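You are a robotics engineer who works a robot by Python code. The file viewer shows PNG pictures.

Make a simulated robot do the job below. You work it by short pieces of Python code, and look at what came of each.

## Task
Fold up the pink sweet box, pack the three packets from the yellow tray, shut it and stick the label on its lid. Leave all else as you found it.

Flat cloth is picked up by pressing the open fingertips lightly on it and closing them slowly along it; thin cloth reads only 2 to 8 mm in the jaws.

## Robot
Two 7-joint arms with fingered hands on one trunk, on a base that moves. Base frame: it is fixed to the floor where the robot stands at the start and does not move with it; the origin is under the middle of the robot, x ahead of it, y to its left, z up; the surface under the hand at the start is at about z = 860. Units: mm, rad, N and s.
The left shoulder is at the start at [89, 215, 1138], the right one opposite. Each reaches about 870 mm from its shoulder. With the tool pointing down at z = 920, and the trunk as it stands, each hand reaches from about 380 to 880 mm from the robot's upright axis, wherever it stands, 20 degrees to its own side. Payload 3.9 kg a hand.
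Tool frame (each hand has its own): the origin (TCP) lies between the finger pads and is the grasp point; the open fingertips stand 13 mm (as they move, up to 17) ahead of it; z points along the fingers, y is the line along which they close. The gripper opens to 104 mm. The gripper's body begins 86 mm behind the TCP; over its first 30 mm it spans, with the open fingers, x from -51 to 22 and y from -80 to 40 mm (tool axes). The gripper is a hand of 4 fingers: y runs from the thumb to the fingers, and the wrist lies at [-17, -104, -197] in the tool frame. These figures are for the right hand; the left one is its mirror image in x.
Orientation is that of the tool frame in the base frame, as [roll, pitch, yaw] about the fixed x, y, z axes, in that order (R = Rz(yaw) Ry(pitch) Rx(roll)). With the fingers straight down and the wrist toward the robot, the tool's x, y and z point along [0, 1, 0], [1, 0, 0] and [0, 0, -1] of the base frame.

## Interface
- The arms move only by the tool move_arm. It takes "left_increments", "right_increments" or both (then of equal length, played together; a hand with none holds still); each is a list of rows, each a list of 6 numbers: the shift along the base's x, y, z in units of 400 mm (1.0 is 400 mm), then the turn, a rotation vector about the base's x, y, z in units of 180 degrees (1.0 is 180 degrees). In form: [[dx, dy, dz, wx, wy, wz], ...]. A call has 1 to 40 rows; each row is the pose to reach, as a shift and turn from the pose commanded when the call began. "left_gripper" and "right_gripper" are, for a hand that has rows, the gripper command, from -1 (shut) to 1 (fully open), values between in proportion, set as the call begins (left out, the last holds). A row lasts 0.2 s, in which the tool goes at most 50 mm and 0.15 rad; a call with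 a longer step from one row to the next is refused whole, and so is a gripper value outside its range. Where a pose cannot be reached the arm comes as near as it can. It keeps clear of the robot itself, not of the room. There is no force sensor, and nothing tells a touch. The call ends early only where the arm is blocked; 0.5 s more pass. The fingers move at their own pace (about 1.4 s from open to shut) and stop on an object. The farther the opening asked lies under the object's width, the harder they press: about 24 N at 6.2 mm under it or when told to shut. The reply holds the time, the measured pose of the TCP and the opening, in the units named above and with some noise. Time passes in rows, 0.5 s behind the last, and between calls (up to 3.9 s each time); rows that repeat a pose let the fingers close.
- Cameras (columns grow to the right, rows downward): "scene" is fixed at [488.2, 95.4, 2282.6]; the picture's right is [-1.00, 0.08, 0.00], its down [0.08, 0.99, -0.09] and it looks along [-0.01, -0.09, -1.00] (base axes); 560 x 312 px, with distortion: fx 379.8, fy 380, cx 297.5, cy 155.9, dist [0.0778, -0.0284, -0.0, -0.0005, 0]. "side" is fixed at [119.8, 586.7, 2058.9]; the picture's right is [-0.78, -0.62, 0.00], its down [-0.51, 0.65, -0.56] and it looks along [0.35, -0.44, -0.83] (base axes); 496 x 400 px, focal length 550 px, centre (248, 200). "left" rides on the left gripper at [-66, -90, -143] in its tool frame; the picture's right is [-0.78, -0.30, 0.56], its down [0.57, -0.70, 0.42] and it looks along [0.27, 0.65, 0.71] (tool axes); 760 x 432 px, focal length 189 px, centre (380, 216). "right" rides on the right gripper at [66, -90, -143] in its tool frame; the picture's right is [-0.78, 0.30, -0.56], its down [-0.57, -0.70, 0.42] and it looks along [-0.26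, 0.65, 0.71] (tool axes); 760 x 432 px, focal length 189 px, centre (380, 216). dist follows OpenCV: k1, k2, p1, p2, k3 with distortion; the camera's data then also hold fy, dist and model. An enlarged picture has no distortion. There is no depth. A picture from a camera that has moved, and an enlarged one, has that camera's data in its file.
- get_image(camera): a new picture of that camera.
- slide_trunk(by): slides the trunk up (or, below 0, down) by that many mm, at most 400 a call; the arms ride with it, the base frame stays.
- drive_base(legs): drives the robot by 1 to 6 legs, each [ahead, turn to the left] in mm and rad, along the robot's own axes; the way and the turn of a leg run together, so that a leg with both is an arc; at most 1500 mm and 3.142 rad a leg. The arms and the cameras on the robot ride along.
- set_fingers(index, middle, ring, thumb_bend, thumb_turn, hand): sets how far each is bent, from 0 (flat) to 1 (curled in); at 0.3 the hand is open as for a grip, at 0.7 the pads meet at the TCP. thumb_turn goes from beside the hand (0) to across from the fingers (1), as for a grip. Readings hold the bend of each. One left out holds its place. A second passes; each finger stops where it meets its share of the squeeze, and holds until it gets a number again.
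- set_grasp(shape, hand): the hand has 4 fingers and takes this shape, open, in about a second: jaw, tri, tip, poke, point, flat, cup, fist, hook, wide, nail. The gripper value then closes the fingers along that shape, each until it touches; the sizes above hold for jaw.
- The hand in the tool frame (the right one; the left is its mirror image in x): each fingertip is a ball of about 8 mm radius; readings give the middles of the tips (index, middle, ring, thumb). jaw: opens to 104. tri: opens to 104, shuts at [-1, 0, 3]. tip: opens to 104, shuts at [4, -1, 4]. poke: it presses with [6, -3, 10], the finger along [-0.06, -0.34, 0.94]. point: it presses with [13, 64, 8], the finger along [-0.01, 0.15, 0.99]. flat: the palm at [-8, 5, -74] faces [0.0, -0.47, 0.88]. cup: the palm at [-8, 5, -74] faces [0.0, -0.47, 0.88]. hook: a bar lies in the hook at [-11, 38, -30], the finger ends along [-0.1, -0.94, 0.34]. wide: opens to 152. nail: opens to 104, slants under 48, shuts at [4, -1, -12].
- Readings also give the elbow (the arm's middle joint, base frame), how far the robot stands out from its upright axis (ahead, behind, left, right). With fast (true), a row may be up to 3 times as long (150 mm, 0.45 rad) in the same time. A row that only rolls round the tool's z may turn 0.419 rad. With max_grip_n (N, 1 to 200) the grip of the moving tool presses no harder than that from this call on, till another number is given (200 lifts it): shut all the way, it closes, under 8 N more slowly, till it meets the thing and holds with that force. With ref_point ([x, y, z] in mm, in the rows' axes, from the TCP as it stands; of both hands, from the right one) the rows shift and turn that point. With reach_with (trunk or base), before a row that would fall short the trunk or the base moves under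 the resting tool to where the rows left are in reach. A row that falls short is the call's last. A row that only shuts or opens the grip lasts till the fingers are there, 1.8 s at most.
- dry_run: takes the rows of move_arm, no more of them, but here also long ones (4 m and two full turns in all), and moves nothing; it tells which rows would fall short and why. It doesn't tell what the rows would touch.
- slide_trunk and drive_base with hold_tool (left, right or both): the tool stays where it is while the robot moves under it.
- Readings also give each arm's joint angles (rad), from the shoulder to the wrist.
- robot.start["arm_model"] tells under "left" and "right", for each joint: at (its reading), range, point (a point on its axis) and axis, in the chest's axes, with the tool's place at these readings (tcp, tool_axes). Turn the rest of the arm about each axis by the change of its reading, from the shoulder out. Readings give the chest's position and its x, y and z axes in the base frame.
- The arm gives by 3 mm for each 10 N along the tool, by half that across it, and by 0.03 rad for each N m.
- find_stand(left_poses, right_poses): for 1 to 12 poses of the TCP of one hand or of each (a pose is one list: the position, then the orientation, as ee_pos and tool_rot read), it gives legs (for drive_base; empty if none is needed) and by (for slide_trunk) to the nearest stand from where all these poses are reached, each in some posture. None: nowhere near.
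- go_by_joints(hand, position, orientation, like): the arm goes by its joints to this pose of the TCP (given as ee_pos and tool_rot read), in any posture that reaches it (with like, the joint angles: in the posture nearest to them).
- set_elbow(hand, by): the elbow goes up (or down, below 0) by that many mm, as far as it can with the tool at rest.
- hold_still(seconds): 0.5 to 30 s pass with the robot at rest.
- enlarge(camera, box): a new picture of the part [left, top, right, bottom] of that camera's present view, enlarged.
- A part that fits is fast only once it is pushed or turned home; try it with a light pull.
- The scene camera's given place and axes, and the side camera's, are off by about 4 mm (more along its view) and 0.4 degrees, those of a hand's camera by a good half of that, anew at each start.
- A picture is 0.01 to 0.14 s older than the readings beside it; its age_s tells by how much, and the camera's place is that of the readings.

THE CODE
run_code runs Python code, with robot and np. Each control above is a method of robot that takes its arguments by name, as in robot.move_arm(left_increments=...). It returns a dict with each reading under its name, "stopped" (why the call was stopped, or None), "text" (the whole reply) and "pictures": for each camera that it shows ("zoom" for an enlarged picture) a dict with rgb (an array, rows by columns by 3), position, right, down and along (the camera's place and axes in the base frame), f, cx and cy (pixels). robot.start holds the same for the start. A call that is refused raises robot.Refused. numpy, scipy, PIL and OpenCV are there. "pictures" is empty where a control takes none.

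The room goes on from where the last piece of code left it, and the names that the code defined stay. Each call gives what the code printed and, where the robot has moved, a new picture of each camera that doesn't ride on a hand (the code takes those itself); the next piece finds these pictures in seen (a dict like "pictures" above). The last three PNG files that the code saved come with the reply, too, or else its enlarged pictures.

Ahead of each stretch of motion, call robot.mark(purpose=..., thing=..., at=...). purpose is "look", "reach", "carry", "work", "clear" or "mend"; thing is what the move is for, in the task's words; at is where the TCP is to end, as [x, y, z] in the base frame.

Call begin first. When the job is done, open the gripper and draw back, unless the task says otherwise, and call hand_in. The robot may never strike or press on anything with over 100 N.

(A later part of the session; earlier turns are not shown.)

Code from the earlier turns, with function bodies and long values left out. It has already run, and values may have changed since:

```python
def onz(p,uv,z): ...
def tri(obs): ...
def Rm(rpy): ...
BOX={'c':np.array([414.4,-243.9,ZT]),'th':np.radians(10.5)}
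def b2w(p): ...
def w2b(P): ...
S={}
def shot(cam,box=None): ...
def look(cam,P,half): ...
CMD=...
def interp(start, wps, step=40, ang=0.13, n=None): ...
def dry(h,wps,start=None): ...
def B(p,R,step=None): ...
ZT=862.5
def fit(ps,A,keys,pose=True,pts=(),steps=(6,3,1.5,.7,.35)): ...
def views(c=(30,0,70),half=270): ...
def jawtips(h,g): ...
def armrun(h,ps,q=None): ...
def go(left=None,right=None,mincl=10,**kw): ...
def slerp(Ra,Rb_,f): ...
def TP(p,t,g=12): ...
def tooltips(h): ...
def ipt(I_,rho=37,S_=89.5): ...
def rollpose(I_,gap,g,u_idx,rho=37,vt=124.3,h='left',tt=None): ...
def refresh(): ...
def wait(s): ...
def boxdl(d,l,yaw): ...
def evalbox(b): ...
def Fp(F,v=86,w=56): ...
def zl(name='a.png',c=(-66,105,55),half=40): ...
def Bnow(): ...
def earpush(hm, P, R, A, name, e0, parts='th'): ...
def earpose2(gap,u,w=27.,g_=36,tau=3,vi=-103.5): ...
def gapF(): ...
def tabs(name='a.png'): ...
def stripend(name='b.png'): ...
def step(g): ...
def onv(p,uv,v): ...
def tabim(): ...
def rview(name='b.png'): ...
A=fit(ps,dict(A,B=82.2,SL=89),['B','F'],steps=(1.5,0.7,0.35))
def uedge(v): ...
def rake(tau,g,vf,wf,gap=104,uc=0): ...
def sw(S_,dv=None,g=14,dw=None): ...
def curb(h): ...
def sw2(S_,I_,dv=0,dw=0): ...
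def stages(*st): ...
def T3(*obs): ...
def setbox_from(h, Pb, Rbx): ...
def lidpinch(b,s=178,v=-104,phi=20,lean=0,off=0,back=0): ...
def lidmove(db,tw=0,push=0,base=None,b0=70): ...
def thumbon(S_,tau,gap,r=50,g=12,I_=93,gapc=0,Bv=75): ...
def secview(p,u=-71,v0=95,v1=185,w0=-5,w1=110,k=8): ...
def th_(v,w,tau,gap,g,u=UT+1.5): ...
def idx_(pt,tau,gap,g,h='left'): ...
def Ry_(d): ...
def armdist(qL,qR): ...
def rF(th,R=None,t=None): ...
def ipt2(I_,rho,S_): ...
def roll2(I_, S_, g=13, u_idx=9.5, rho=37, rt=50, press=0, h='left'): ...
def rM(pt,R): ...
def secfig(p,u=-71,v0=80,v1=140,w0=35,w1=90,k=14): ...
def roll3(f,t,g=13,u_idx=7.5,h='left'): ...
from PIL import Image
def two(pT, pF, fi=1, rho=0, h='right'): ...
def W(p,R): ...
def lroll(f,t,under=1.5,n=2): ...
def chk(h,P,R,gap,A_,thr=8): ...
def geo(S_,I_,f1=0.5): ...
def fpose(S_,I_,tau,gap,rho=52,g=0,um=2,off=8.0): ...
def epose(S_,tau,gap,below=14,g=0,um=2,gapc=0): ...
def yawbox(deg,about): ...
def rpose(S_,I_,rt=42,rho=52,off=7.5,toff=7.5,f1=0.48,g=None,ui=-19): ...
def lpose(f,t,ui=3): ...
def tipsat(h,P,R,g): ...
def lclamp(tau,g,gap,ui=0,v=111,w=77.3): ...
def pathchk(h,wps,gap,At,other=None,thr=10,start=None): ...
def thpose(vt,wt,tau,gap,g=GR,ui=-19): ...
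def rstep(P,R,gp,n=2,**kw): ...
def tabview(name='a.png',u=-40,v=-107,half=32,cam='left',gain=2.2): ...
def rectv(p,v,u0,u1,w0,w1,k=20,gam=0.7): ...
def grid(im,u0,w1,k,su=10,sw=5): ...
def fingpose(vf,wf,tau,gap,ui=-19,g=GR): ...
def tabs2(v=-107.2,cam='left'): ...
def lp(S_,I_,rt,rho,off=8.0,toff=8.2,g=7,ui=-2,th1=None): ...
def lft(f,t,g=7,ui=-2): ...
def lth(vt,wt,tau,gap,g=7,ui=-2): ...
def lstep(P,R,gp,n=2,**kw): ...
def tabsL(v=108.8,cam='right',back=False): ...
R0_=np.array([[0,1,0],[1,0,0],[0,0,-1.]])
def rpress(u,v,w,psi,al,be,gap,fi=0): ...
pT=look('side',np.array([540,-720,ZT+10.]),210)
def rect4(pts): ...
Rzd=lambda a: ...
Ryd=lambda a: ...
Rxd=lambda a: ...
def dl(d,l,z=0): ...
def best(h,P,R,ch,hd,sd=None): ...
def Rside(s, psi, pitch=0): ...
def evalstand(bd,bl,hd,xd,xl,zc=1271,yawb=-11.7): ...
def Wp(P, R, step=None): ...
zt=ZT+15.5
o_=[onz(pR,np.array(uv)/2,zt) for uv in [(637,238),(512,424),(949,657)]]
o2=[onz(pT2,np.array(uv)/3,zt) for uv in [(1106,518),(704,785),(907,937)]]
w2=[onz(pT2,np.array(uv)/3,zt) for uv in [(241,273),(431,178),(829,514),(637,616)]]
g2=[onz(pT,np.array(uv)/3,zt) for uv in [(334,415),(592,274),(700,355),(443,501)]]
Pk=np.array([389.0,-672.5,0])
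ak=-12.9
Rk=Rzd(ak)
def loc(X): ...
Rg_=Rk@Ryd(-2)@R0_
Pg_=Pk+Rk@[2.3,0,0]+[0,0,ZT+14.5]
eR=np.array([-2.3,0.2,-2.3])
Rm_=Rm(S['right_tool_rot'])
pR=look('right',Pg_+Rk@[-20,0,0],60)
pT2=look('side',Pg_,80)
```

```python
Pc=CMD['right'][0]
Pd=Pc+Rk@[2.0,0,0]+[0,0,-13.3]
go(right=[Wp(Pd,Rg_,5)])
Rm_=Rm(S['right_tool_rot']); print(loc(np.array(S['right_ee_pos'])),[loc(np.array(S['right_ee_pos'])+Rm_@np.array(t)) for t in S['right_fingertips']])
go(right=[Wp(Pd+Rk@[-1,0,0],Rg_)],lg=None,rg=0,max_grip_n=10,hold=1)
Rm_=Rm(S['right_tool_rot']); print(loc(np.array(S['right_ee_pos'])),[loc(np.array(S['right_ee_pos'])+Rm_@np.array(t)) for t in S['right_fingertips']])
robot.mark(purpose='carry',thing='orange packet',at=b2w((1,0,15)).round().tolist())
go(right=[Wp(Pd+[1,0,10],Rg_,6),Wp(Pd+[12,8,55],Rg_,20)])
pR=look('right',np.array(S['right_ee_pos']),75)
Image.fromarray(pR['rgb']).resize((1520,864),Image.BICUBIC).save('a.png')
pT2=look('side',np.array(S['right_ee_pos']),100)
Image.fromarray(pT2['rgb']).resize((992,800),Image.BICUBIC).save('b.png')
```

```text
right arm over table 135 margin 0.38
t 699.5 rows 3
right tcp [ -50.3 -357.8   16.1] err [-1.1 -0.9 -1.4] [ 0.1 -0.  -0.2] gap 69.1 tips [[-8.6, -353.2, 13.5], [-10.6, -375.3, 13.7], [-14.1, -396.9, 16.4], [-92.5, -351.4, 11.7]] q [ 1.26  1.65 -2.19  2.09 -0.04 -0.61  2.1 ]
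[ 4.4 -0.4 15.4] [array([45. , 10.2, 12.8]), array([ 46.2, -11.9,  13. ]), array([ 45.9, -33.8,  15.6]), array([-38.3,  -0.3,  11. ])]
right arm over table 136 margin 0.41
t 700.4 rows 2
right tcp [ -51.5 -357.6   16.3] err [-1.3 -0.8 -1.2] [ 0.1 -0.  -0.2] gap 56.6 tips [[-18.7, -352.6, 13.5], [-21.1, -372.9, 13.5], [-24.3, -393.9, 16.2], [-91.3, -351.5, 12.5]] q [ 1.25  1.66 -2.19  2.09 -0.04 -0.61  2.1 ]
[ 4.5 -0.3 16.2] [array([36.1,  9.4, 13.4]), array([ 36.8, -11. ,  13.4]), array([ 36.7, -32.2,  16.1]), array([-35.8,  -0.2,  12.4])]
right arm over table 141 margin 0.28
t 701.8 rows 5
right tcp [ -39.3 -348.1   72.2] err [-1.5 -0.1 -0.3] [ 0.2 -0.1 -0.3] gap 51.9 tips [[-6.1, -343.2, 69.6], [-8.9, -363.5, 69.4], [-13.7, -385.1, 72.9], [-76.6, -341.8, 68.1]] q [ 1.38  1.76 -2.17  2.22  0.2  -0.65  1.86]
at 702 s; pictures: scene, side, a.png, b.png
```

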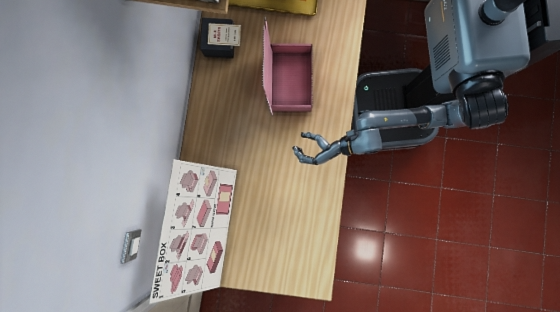

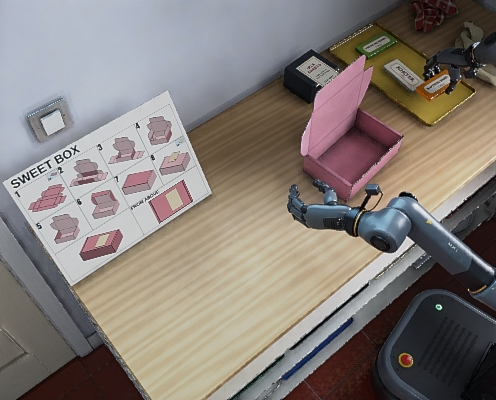

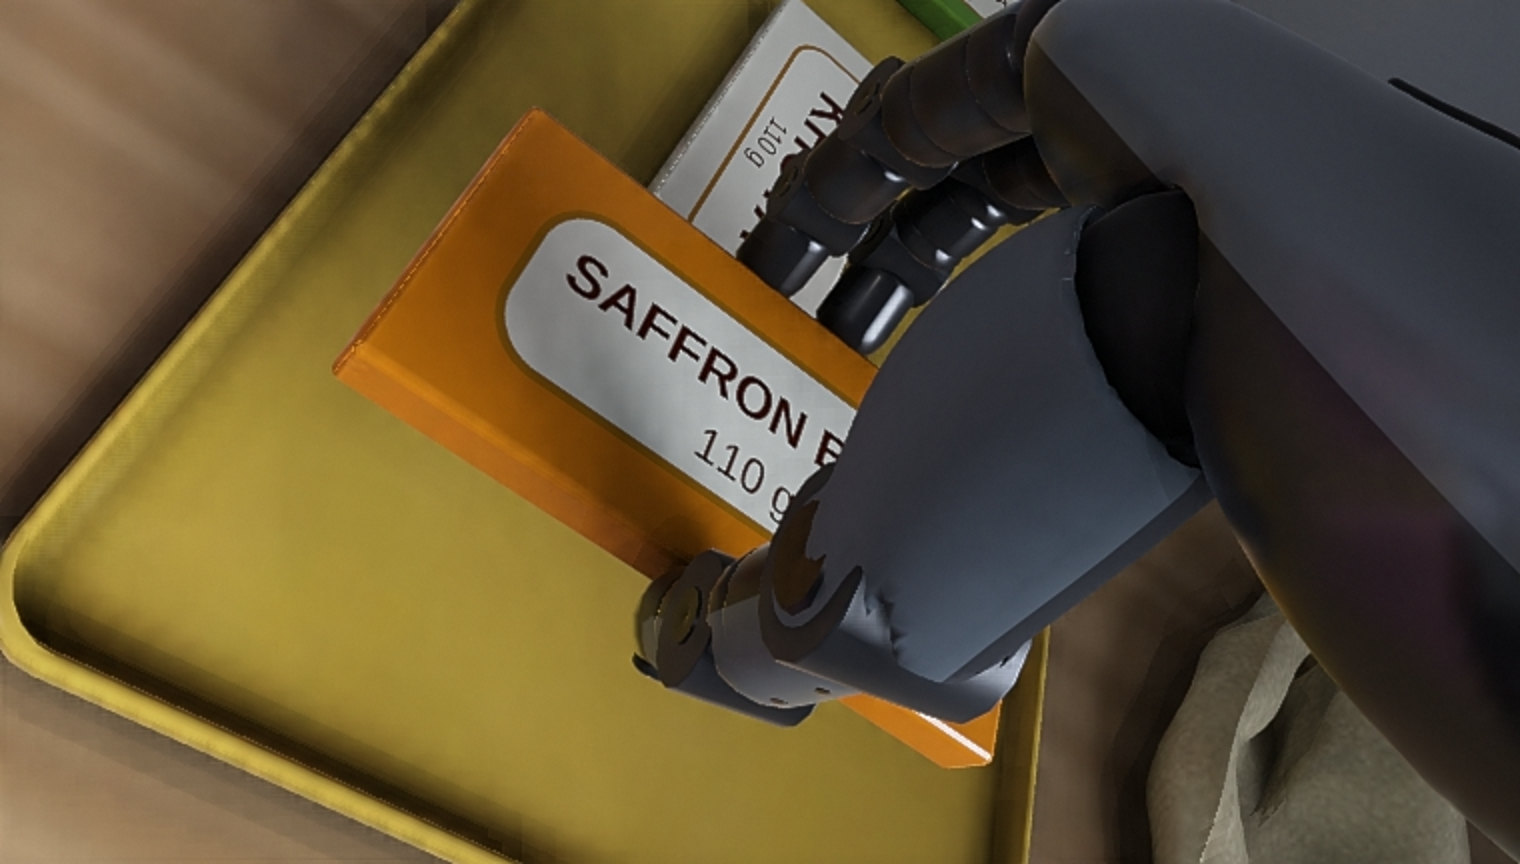

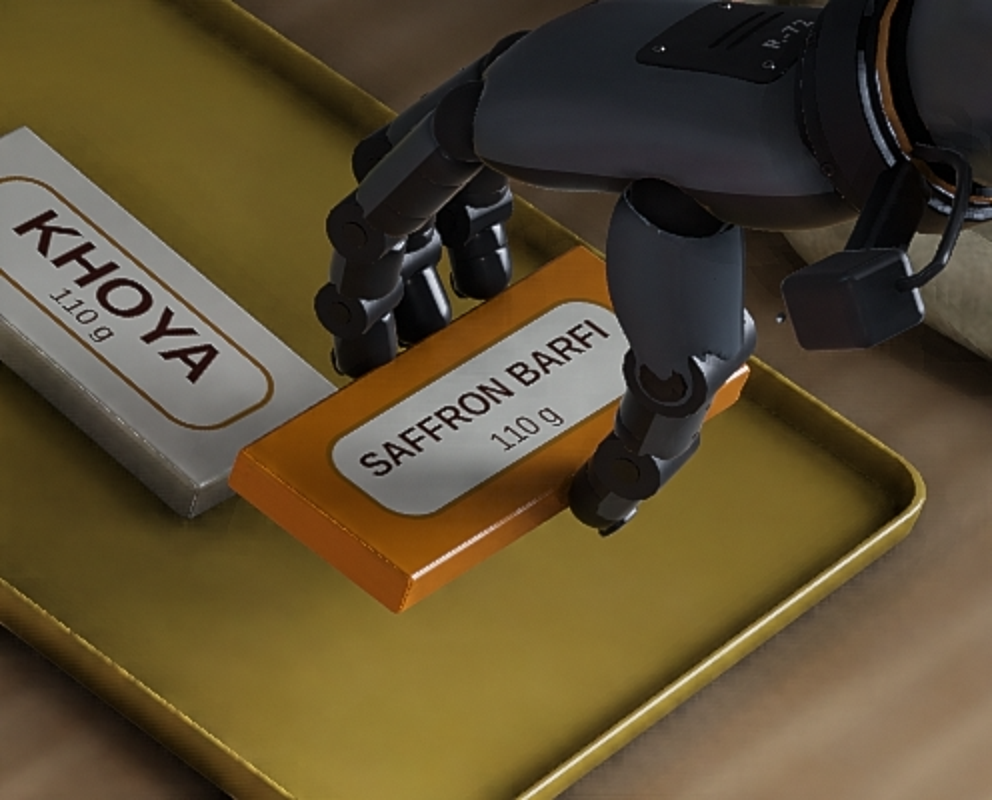

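```python
ps=views()
r=fit(ps[:3],A,['F','B'],pose=True); print(BOX)
def tipsB(h='right'):
    Rm_=Rm(S[h+'_tool_rot']); return np.array([w2b(np.array(S[h+'_ee_pos'])+Rm_@np.array(t)) for t in S[h+'_fingertips']]).round(1)
Rp=Ryd(-2)@R0_
Pw0,Rw0=CMD['right']; Rpw=B(np.zeros(3),Rp)[1]
wR=[Wp([440,-580,ZT+105],slerp(Rw0,Rpw,0.4),35),B(np.array([-14,-130,108.]),Rp,35),B(np.array([-2,-20,103.]),Rp,30),B(np.array([7,0,80.]),Rp,20),B(np.array([7.5,0,26.]),Rp,16)]
o,q=armrun('right',interp(CMD['right'],wR)); print([float(x[1]) for x in o])
go(right=wR)
pR=shot('right'); Image.fromarray(pR['rgb']).resize((1520,864),Image.BICUBIC).save('a.png')
ps=views(half=170,c=(0,0,40))
Image.fromarray(ps[1]['rgb']).resize((1120,624),Image.BICUBIC).save('b.png')
```

```text
{'B': 89.0, 'lid': -1, 'wL': 12, 'wR': 2.0, 'tuck': 0, 'SL': 90, 'SR': 90, 'F': 89.7, 'eFL': 88, 'eFR': 88, 'eBR': 88, 'eBL': 88, 'IL': 180, 'roll': 0, 'pitch': 0.0, 'IR': 180, 'rollL': 0} shift [0.4 0.1 0. ] dth 0.44 edge u -245.8
{'c': array([ 472.46, -321.51,  862.5 ]), 'th': np.float64(-0.06962395683604013)}
[0.26, 0.24, 0.23, 0.23, 0.23, 0.24, 0.27, 0.31, 0.36, 0.42, 0.48, 0.53, 0.59, 0.61, 0.64, 0.67, 0.7]
right arm over table 141 margin 0.23
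t 705.6 rows 17
right tcp [ 5.6 -1.7 23.9] err [-1.9 -1.7 -2.1] [-0.2  0.3 -0.1] gap 51.7 tips [[37.6, 8.1, 21.1], [37.9, -12.4, 21.0], [36.4, -34.4, 24.6], [-31.4, -1.4, 19.9]] q [ 1.45  0.69 -1.96  1.84  0.55 -1.07  2.06]
at 706 s; pictures: scene, side, a.png, b.png
```

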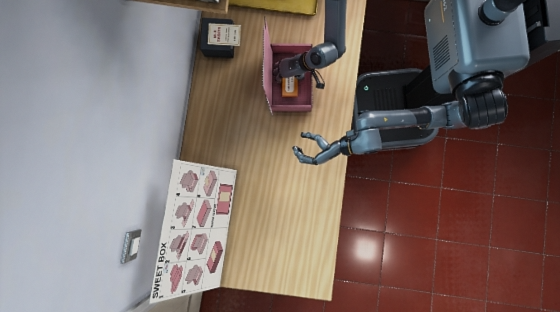

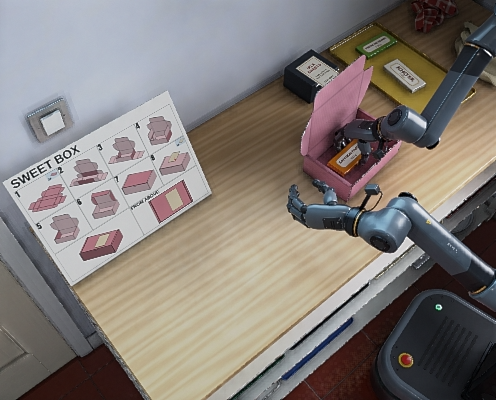

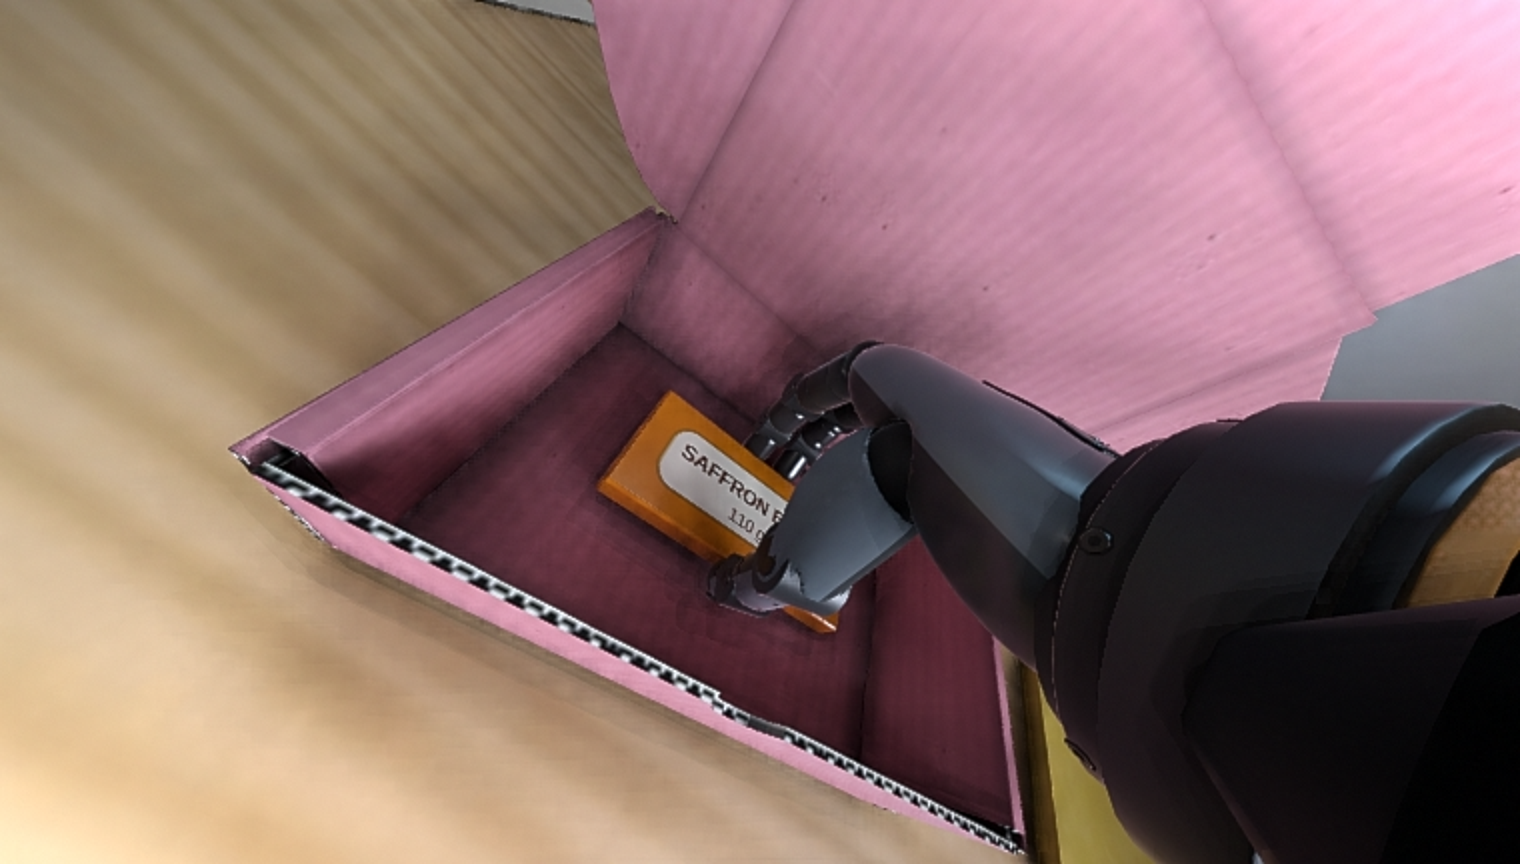

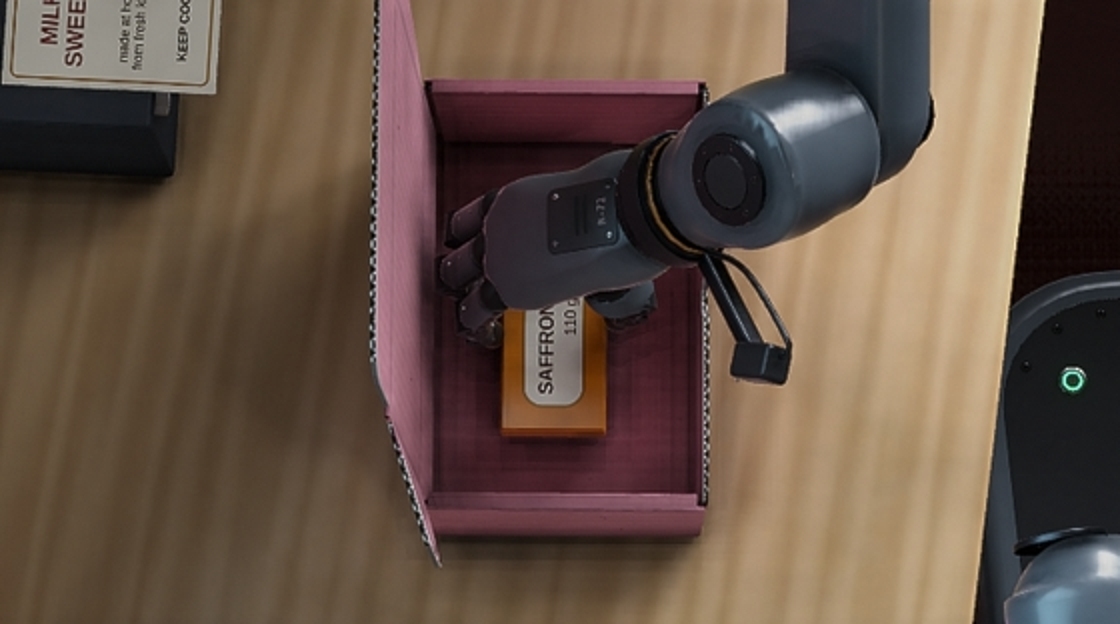

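```python
go(right=[B(np.array([5.5,1,17.2]),Rp,4.5)])
robot.mark(purpose='clear',thing='orange packet',at=b2w((3,0,100)).round().tolist())
go(right=[B(np.array([5.0,1,17.6]),Rp)],rg=66,hold=1)
print(tipsB())
Pk=np.array([657.7,-763.5,0]); ak=-14.8; Rk=Rzd(ak); Rg_=Rk@Ryd(-2)@R0_
Pg_=Pk+[0,0,ZT+14.5]
robot.mark(purpose='reach',thing='green packet',at=Pg_.round().tolist())
Rpw=B(np.zeros(3),Rp)[1]
wR=[B(np.array([3,1,45.]),Rp,15),B(np.array([-3,-5,98.]),Rp,30),B(np.array([-10,-130,106.]),Rp,40),Wp([465,-575,ZT+100],slerp(Rpw,Rg_,0.5),40),Wp([610,-720,ZT+85],Rg_,45),Wp(Pg_+[2,0,45],Rg_,30)]
o,q=armrun('right',interp(CMD['right'],wR)); print([float(x[1]) for x in o]); print(dry('right',wR))
go(right=wR,rg=72)
pR=look('right',Pg_,100)
Image.fromarray(pR['rgb']).resize((1520,864),Image.BICUBIC).save('a.png')
ps=views(half=170,c=(0,0,40))
Image.fromarray(ps[1]['rgb']).resize((1120,624),Image.BICUBIC).save('b.png')
print(loc(np.array(S['right_ee_pos'])),S['right_elbow'])
```

```text
right arm over table 134 margin 0.68
t 706.7 rows 3
right tcp [ 4.8  0.9 15.2] err [-0.7 -0.1 -2. ] [-0.2  0.2 -0.2] gap 51.8 tips [[36.8, 10.6, 12.5], [37.0, -9.9, 12.4], [35.5, -32.0, 16.0], [-32.4, 1.9, 10.7]] q [ 1.43  0.67 -1.97  1.83  0.54 -1.07  2.07]
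right arm over table 136 margin 0.69
t 708.0 rows 2
right tcp [ 3.   1.  15.2] err [-2.   0.  -2.4] [-0.1  0.2 -0.2] gap 66.3 tips [[42.7, 10.5, 12.1], [44.6, -10.0, 12.5], [42.2, -32.4, 16.3], [-38.9, 1.3, 10.9]] q [ 1.43  0.67 -1.97  1.83  0.53 -1.08  2.07]
[[ 42.4  10.6  11.4]
 [ 44.3  -9.9  11.8]
 [ 41.9 -32.3  15.6]
 [-39.2   1.5  10.2]]
[0.65, 0.63, 0.56, 0.5, 0.43, 0.38, 0.33, 0.28, 0.28, 0.29, 0.3, 0.32, 0.44, 0.57, 0.72, 0.88, 1.06, 1.18, 1.14, 0.96]
every row is in reach
right fingertips at the last pose, as now bent (base frame): [[699.0, -764.0, 917.0], [695.0, -785.0, 917.0], [688.0, -806.0, 921.0], [617.0, -753.0, 915.0]]
right arm over table 149 margin 0.28
t 712.6 rows 20
right tcp [ 214.1 -427.    58.2] err [-3.5  0.9 -1.3] [ 0.1  0.1 -0.1] gap 72.4 tips [[258.8, -424.2, 55.3], [254.3, -446.7, 55.4], [250.3, -468.5, 60.0], [170.1, -418.0, 53.4]] q [ 1.39  1.   -2.1   1.03  1.48 -0.32  0.93]
[-2.4 -0.  57.8] [236.9, -700.2, 1280.2]
at 713 s; pictures: scene, side, a.png, b.png
```

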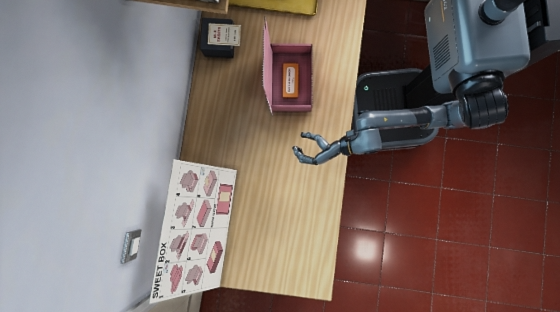

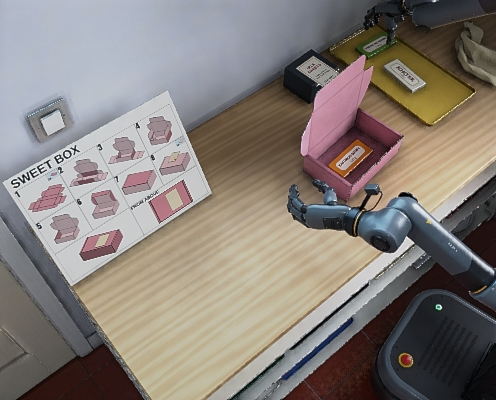

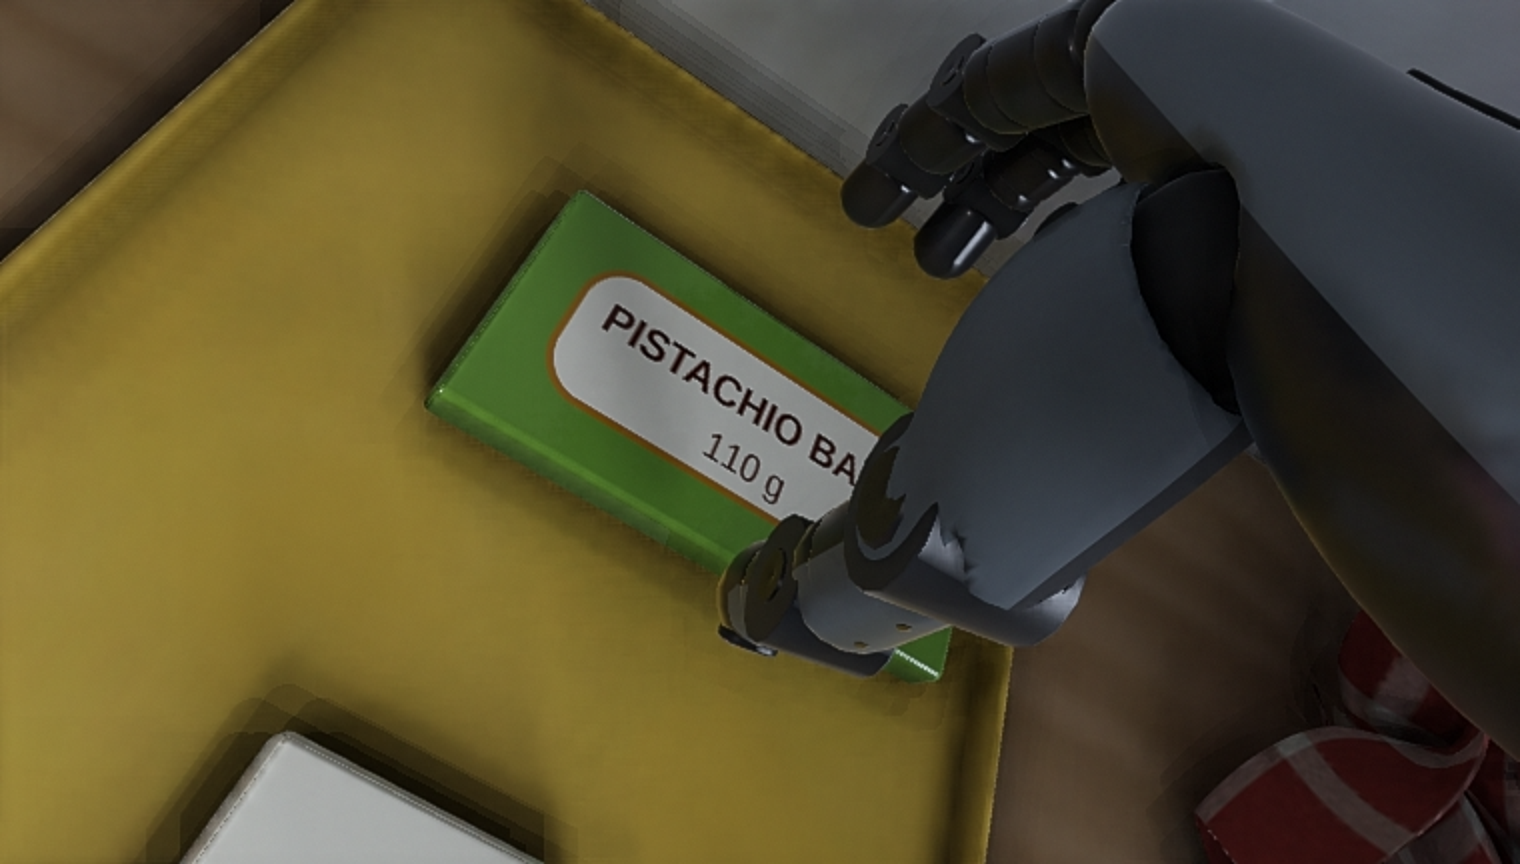

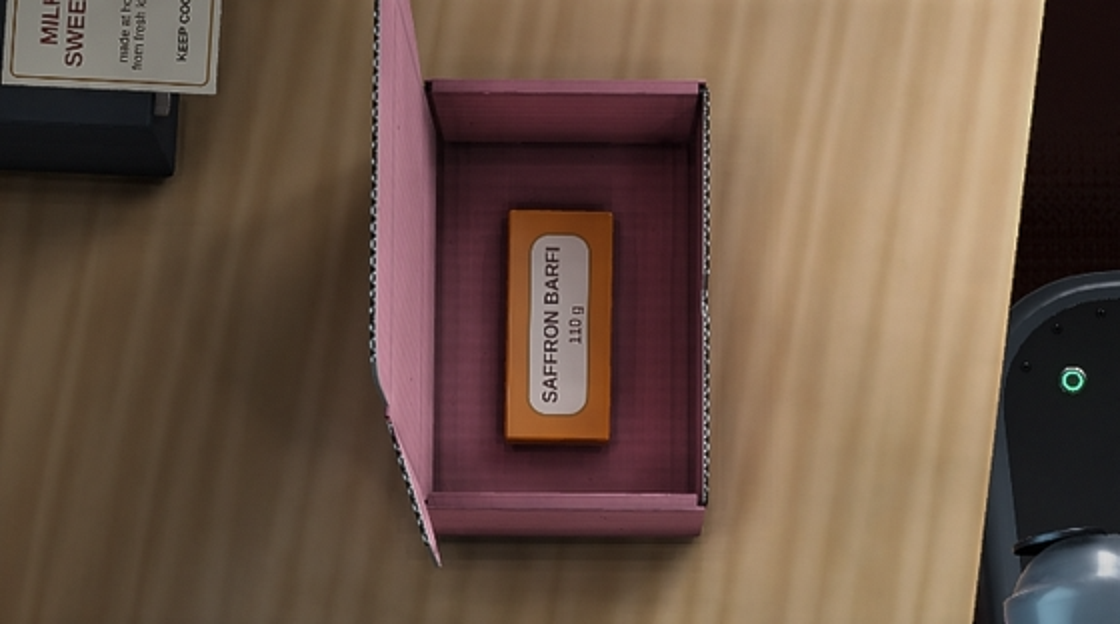

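```python
o_=[onz(pR,np.array(uv)/2,zt) for uv in [(582,188),(434,393),(942,674)]]; o_.append(o_[0]+o_[2]-o_[1]); c_,L_,a_=rect4(o_); print(c_,L_,a_)
oo=[w2b(onz(ps[1],np.array(uv)/2,ZT+15)) for uv in [(509,209),(613,212),(610,440),(505,438)]]; print('orange in box',rect4(oo))
Pk=np.array([c_[0],c_[1],0]); ak=(a_+90) if a_<0 else a_-90; Rk=Rzd(ak); print(ak)
Rg_=Rk@Ryd(-2)@R0_; Pg_=Pk+[0,0,ZT+15.0]
eR=np.array(S['right_ee_pos'])-CMD['right'][0]; print(eR)
def tipsK():
    Rm_=Rm(S['right_tool_rot']); return loc(np.array(S['right_ee_pos'])),[loc(np.array(S['right_ee_pos'])+Rm_@np.array(t)).tolist() for t in S['right_fingertips']]
Pd=Pg_-eR*[0.7,0.7,1]
go(right=[Wp(Pd+[0,0,14],Rg_,14),Wp(Pd,Rg_,5)])
print(tipsK())
go(right=[Wp(Pd,Rg_)],rg=0,max_grip_n=10,hold=2)
print(tipsK())
robot.mark(purpose='carry',thing='green packet',at=b2w((3,0,27)).round().tolist())
go(right=[Wp(Pd+[0,0,10],Rg_,6),Wp(Pd+[-15,8,55],Rg_,20)])
print(tipsK())
pR=look('right',np.array(S['right_ee_pos']),75)
Image.fromarray(pR['rgb']).resize((1520,864),Image.BICUBIC).save('a.png')
```

```text
[ 658.7 -762.8  878. ] [ 57.5 128.1  57.5 128.1] -104.0
orange in box (array([ 3.2,  0.1, 15. ]), array([ 57.8, 129. ,  57.8, 129.6]), np.float64(-91.5))
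-14.0
[-4.3  0.6 -1.7]
right arm over table 112 margin 0.68
t 714.0 rows 6
right tcp [ 216.8 -427.2   15.9] err [-2.8  0.2 -0.8] [ 0.   0.2 -0.3] gap 72.4 tips [[261.5, -423.9, 12.9], [257.2, -446.5, 13.0], [253.5, -468.3, 17.6], [172.7, -418.7, 11.2]] q [ 1.27  0.9  -2.03  0.86  1.55 -0.29  0.83]
(array([-0.4, -0.1, 15.1]), [[43.1, 11.0, 12.1], [42.8, -12.0, 12.2], [42.9, -34.1, 16.8], [-45.3, 0.6, 10.4]])
right arm over table 112 margin 0.71
t 715.6 rows 3
right tcp [ 216.2 -427.2   15.3] err [-3.3  0.3 -1.4] [ 0.1  0.3 -0.4] gap 52.2 tips [[248.3, -422.6, 12.1], [245.5, -443.7, 12.3], [241.7, -464.6, 16.0], [177.6, -420.2, 10.7]] q [ 1.27  0.9  -2.03  0.86  1.55 -0.29  0.83]
(array([-0.8,  0.1, 13.9]), [[29.9, 10.2, 10.7], [30.9, -11.1, 10.8], [30.7, -32.3, 14.5], [-40.0, 0.3, 9.2]])
right arm over table 117 margin 0.71
t 717.1 rows 5
right tcp [ 201.1 -421.9   69.9] err [-2.9 -1.3 -1.8] [-0.1 -0.  -0.4] gap 52.1 tips [[233.1, -417.3, 66.8], [230.4, -438.4, 67.0], [226.5, -459.3, 70.7], [163.8, -414.9, 65.1]] q [ 1.41  1.1  -2.09  1.17  1.29 -0.34  1.09]
(array([-16.6,   2.9,  69.4]), [[14.2, 13.0, 66.4], [15.2, -8.3, 66.5], [15.0, -29.5, 70.3], [-54.4, 3.2, 64.6]])
at 717 s; pictures: scene, side, a.png
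```

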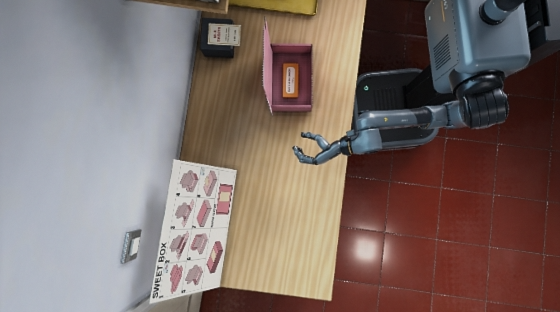

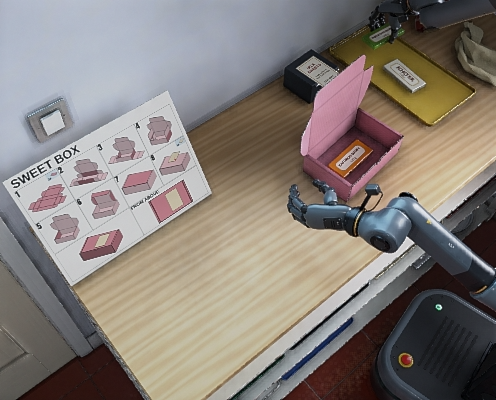

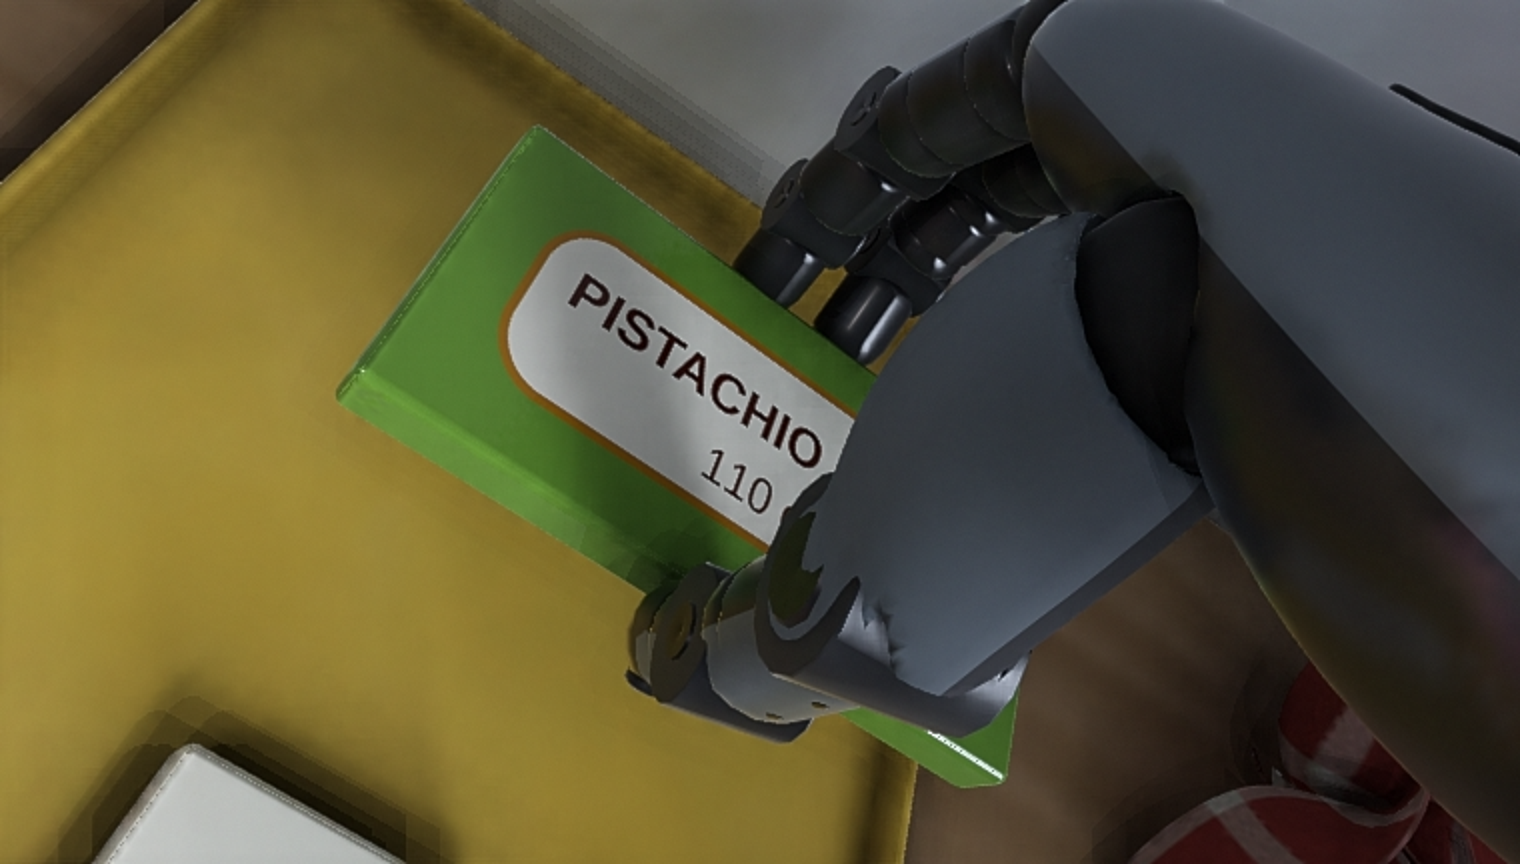

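```python
Rp=Rzd(-1.0)@Ryd(-2)@R0_
Pw0,Rw0=CMD['right']; Rpw=B(np.zeros(3),Rp)[1]
wR=[Wp([600,-715,ZT+92],Rw0,40),Wp([460,-575,ZT+106],slerp(Rw0,Rpw,0.5),42),B(np.array([-12,-130,108.]),Rp,40),B(np.array([-2,-20,104.]),Rp,32),B(np.array([7,1,80.]),Rp,20),B(np.array([8,1,38.]),Rp,16),B(np.array([8,1,28.3]),Rp,5)]
go(right=wR)
print(tipsB())
pR=look('right',np.array(S['right_ee_pos']),75)
Image.fromarray(pR['rgb']).resize((1520,864),Image.BICUBIC).save('a.png')
```

```text
right arm over table 144 margin 0.27
t 721.8 rows 22
right tcp [ 7.7  1.3 28.1] err [-0.3  0.3 -0.2] [ 0.1  0.  -0.1] gap 51.8 tips [[38.6, 11.0, 25.1], [39.0, -10.0, 25.3], [38.9, -31.5, 28.9], [-30.2, 2.1, 23.4]] q [ 1.39  0.69 -1.9   1.83  0.54 -1.12  2.03]
[[ 38.7  11.3  24.3]
 [ 39.1  -9.7  24.5]
 [ 38.9 -31.3  28.1]
 [-30.1   2.4  22.6]]
at 722 s; pictures: scene, side, a.png
```

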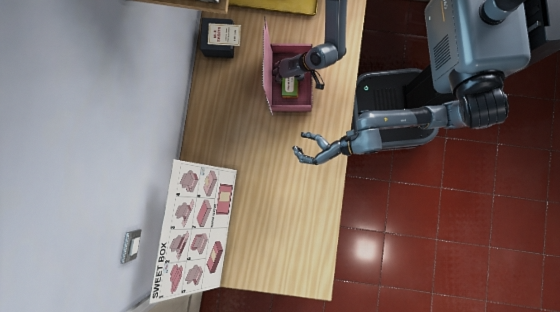

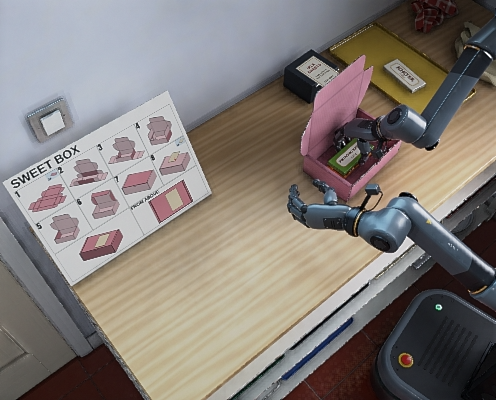

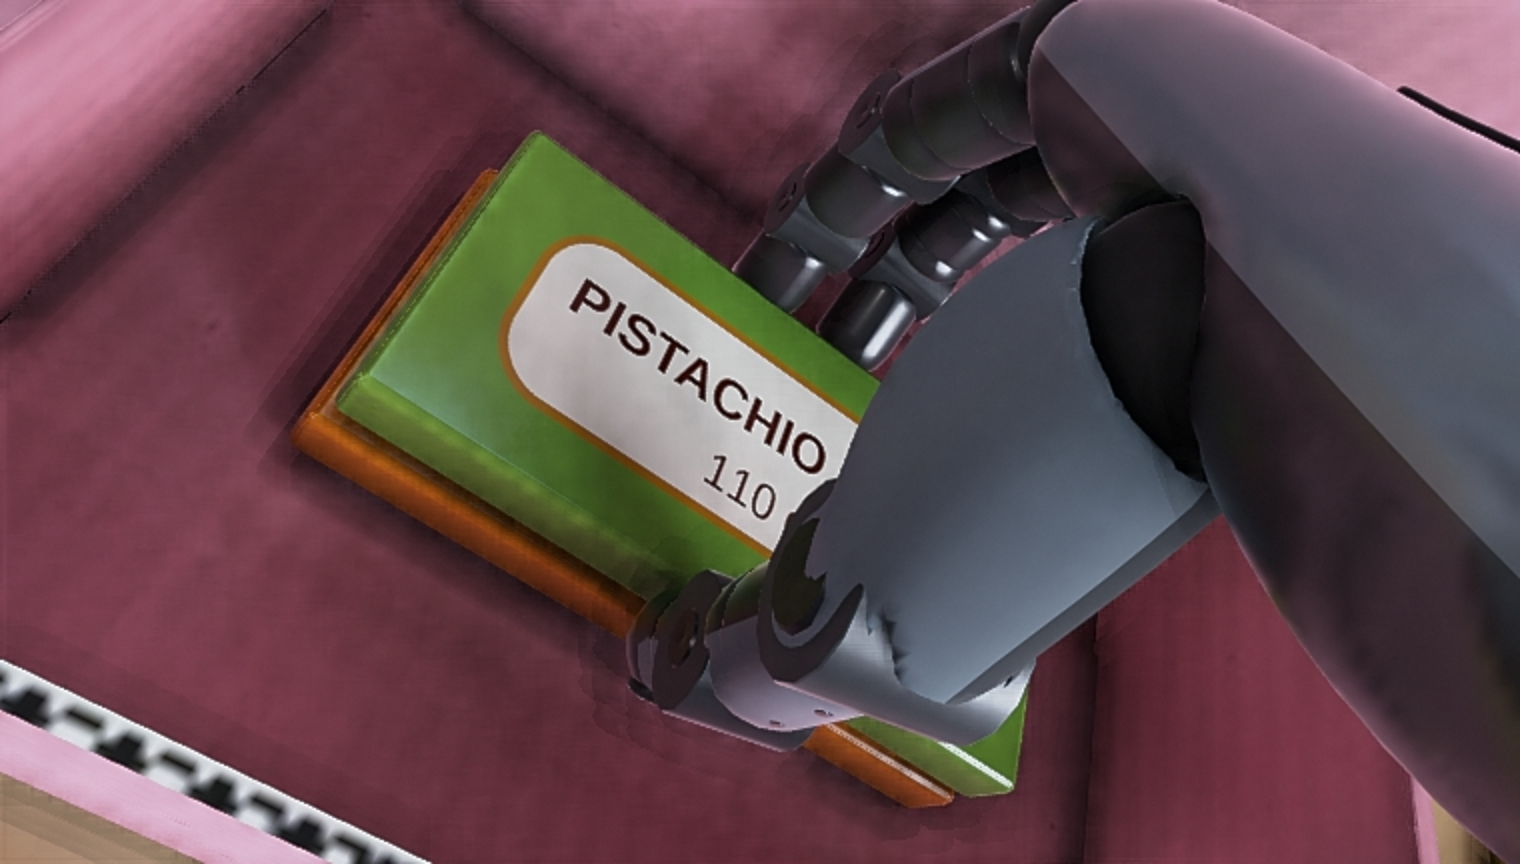

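```python
go(right=[B(np.array([6.3,4,28.0]),Rp,5),B(np.array([6.3,4,26.0]),Rp,5)])
robot.mark(purpose='clear',thing='green packet',at=b2w((3,0,100)).round().tolist())
go(right=[B(np.array([5.5,4,26.4]),Rp)],rg=67,hold=1)
Pk=np.array([519.3,-697.7,0]); ak=72.0; Rk=Rzd(ak); Rg_=Rk@Ryd(-2)@R0_
Pg_=Pk+[0,0,ZT+15]
robot.mark(purpose='reach',thing='white packet',at=Pg_.round().tolist())
Rpw=B(np.zeros(3),Rp)[1]
wR=[B(np.array([4,3,55.]),Rp,15),B(np.array([-3,-5,100.]),Rp,30),(b2w((-14,-130,108.)),slerp(Rpw,Rg_,0.25),40),Wp([470,-575,ZT+100],slerp(Rpw,Rg_,0.65),40),Wp(Pg_+[2,0,48],Rg_,30)]
o,q=armrun('right',interp(CMD['right'],wR)); print([float(x[1]) for x in o]); print(dry('right',wR))
pathchk('right',wR,72,A,thr=10)
go(right=wR,rg=72)
pR=look('right',Pg_,100)
Image.fromarray(pR['rgb']).resize((1520,864),Image.BICUBIC).save('a.png')
ps=views(half=170,c=(0,0,40))
Image.fromarray(ps[1]['rgb']).resize((1120,624),Image.BICUBIC).save('b.png')
print(loc(np.array(S['right_ee_pos'])),S['right_elbow'])
```

```text
right arm over table 143 margin 0.69
t 722.4 rows 2
right tcp [ 5.5  3.1 27. ] err [-0.8 -0.9  1. ] [ 0.   0.  -0.1] gap 51.6 tips [[36.4, 12.8, 23.9], [37.8, -8.8, 24.6], [36.7, -29.7, 27.8], [-32.4, 3.9, 22.3]] q [ 1.39  0.68 -1.9   1.83  0.54 -1.12  2.03]
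right arm over table 144 margin 0.69
t 723.8 rows 2
right tcp [ 4.8  3.2 23.8] err [-0.7 -0.8 -2.6] [ 0.1  0.  -0.1] gap 67.7 tips [[46.6, 13.7, 22.1], [45.8, -8.5, 21.6], [44.8, -30.6, 25.5], [-37.4, 3.7, 19.6]] q [ 1.38  0.68 -1.9   1.83  0.53 -1.12  2.03]
[0.65, 0.62, 0.56, 0.5, 0.42, 0.36, 0.31, 0.28, 0.3, 0.33, 0.37, 0.42, 0.5, 0.65, 0.71, 0.66, 0.66, 0.72]
every row is in reach
right fingertips at the last pose, as now bent (base frame): [[522.0, -655.0, 921.0], [543.0, -662.0, 921.0], [563.0, -669.0, 925.0], [506.0, -738.0, 919.0]]
0 [ 5.  4. 41.] {} None
1 [ 4.  3. 55.] {} None
2 [ 0. -1. 78.] {} None
3 [ -3.  -5. 100.] {} None
4 [ -6. -36. 102.] {} None
5 [ -9. -68. 104.] {} None
6 [-11. -99. 106.] {} None
7 [ -14. -130.  108.] {} None
8 [  -8. -155.  106.] {} None
9 [  -2. -179.  105.] {} None
10 [   4. -204.  103.] {} None
11 [   9. -228.  102.] {} None
12 [  15. -253.  100.] {} None
13 [  27. -277.   93.] {} None
14 [  39. -301.   85.] {} None
15 [  51. -324.   78.] {} None
16 [  63. -348.   70.] {} None
17 [  75. -372.   63.] {} None
right arm over table 158 margin 0.28
t 729.3 rows 18
right tcp [  73.3 -370.3   62.5] err [-1.6  1.6 -0.5] [ 0.2  0.2 -0. ] gap 71.9 tips [[71.9, -326.2, 60.3], [94.8, -330.1, 60.0], [115.3, -335.3, 64.1], [62.7, -412.0, 58.1]] q [ 0.6   0.94 -0.32  1.14  1.66 -1.43 -1.27]
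[ 1.  -0.2 62.6] [159.3, -737.3, 1144.8]
at 729 s; pictures: scene, side, a.png, b.png
```

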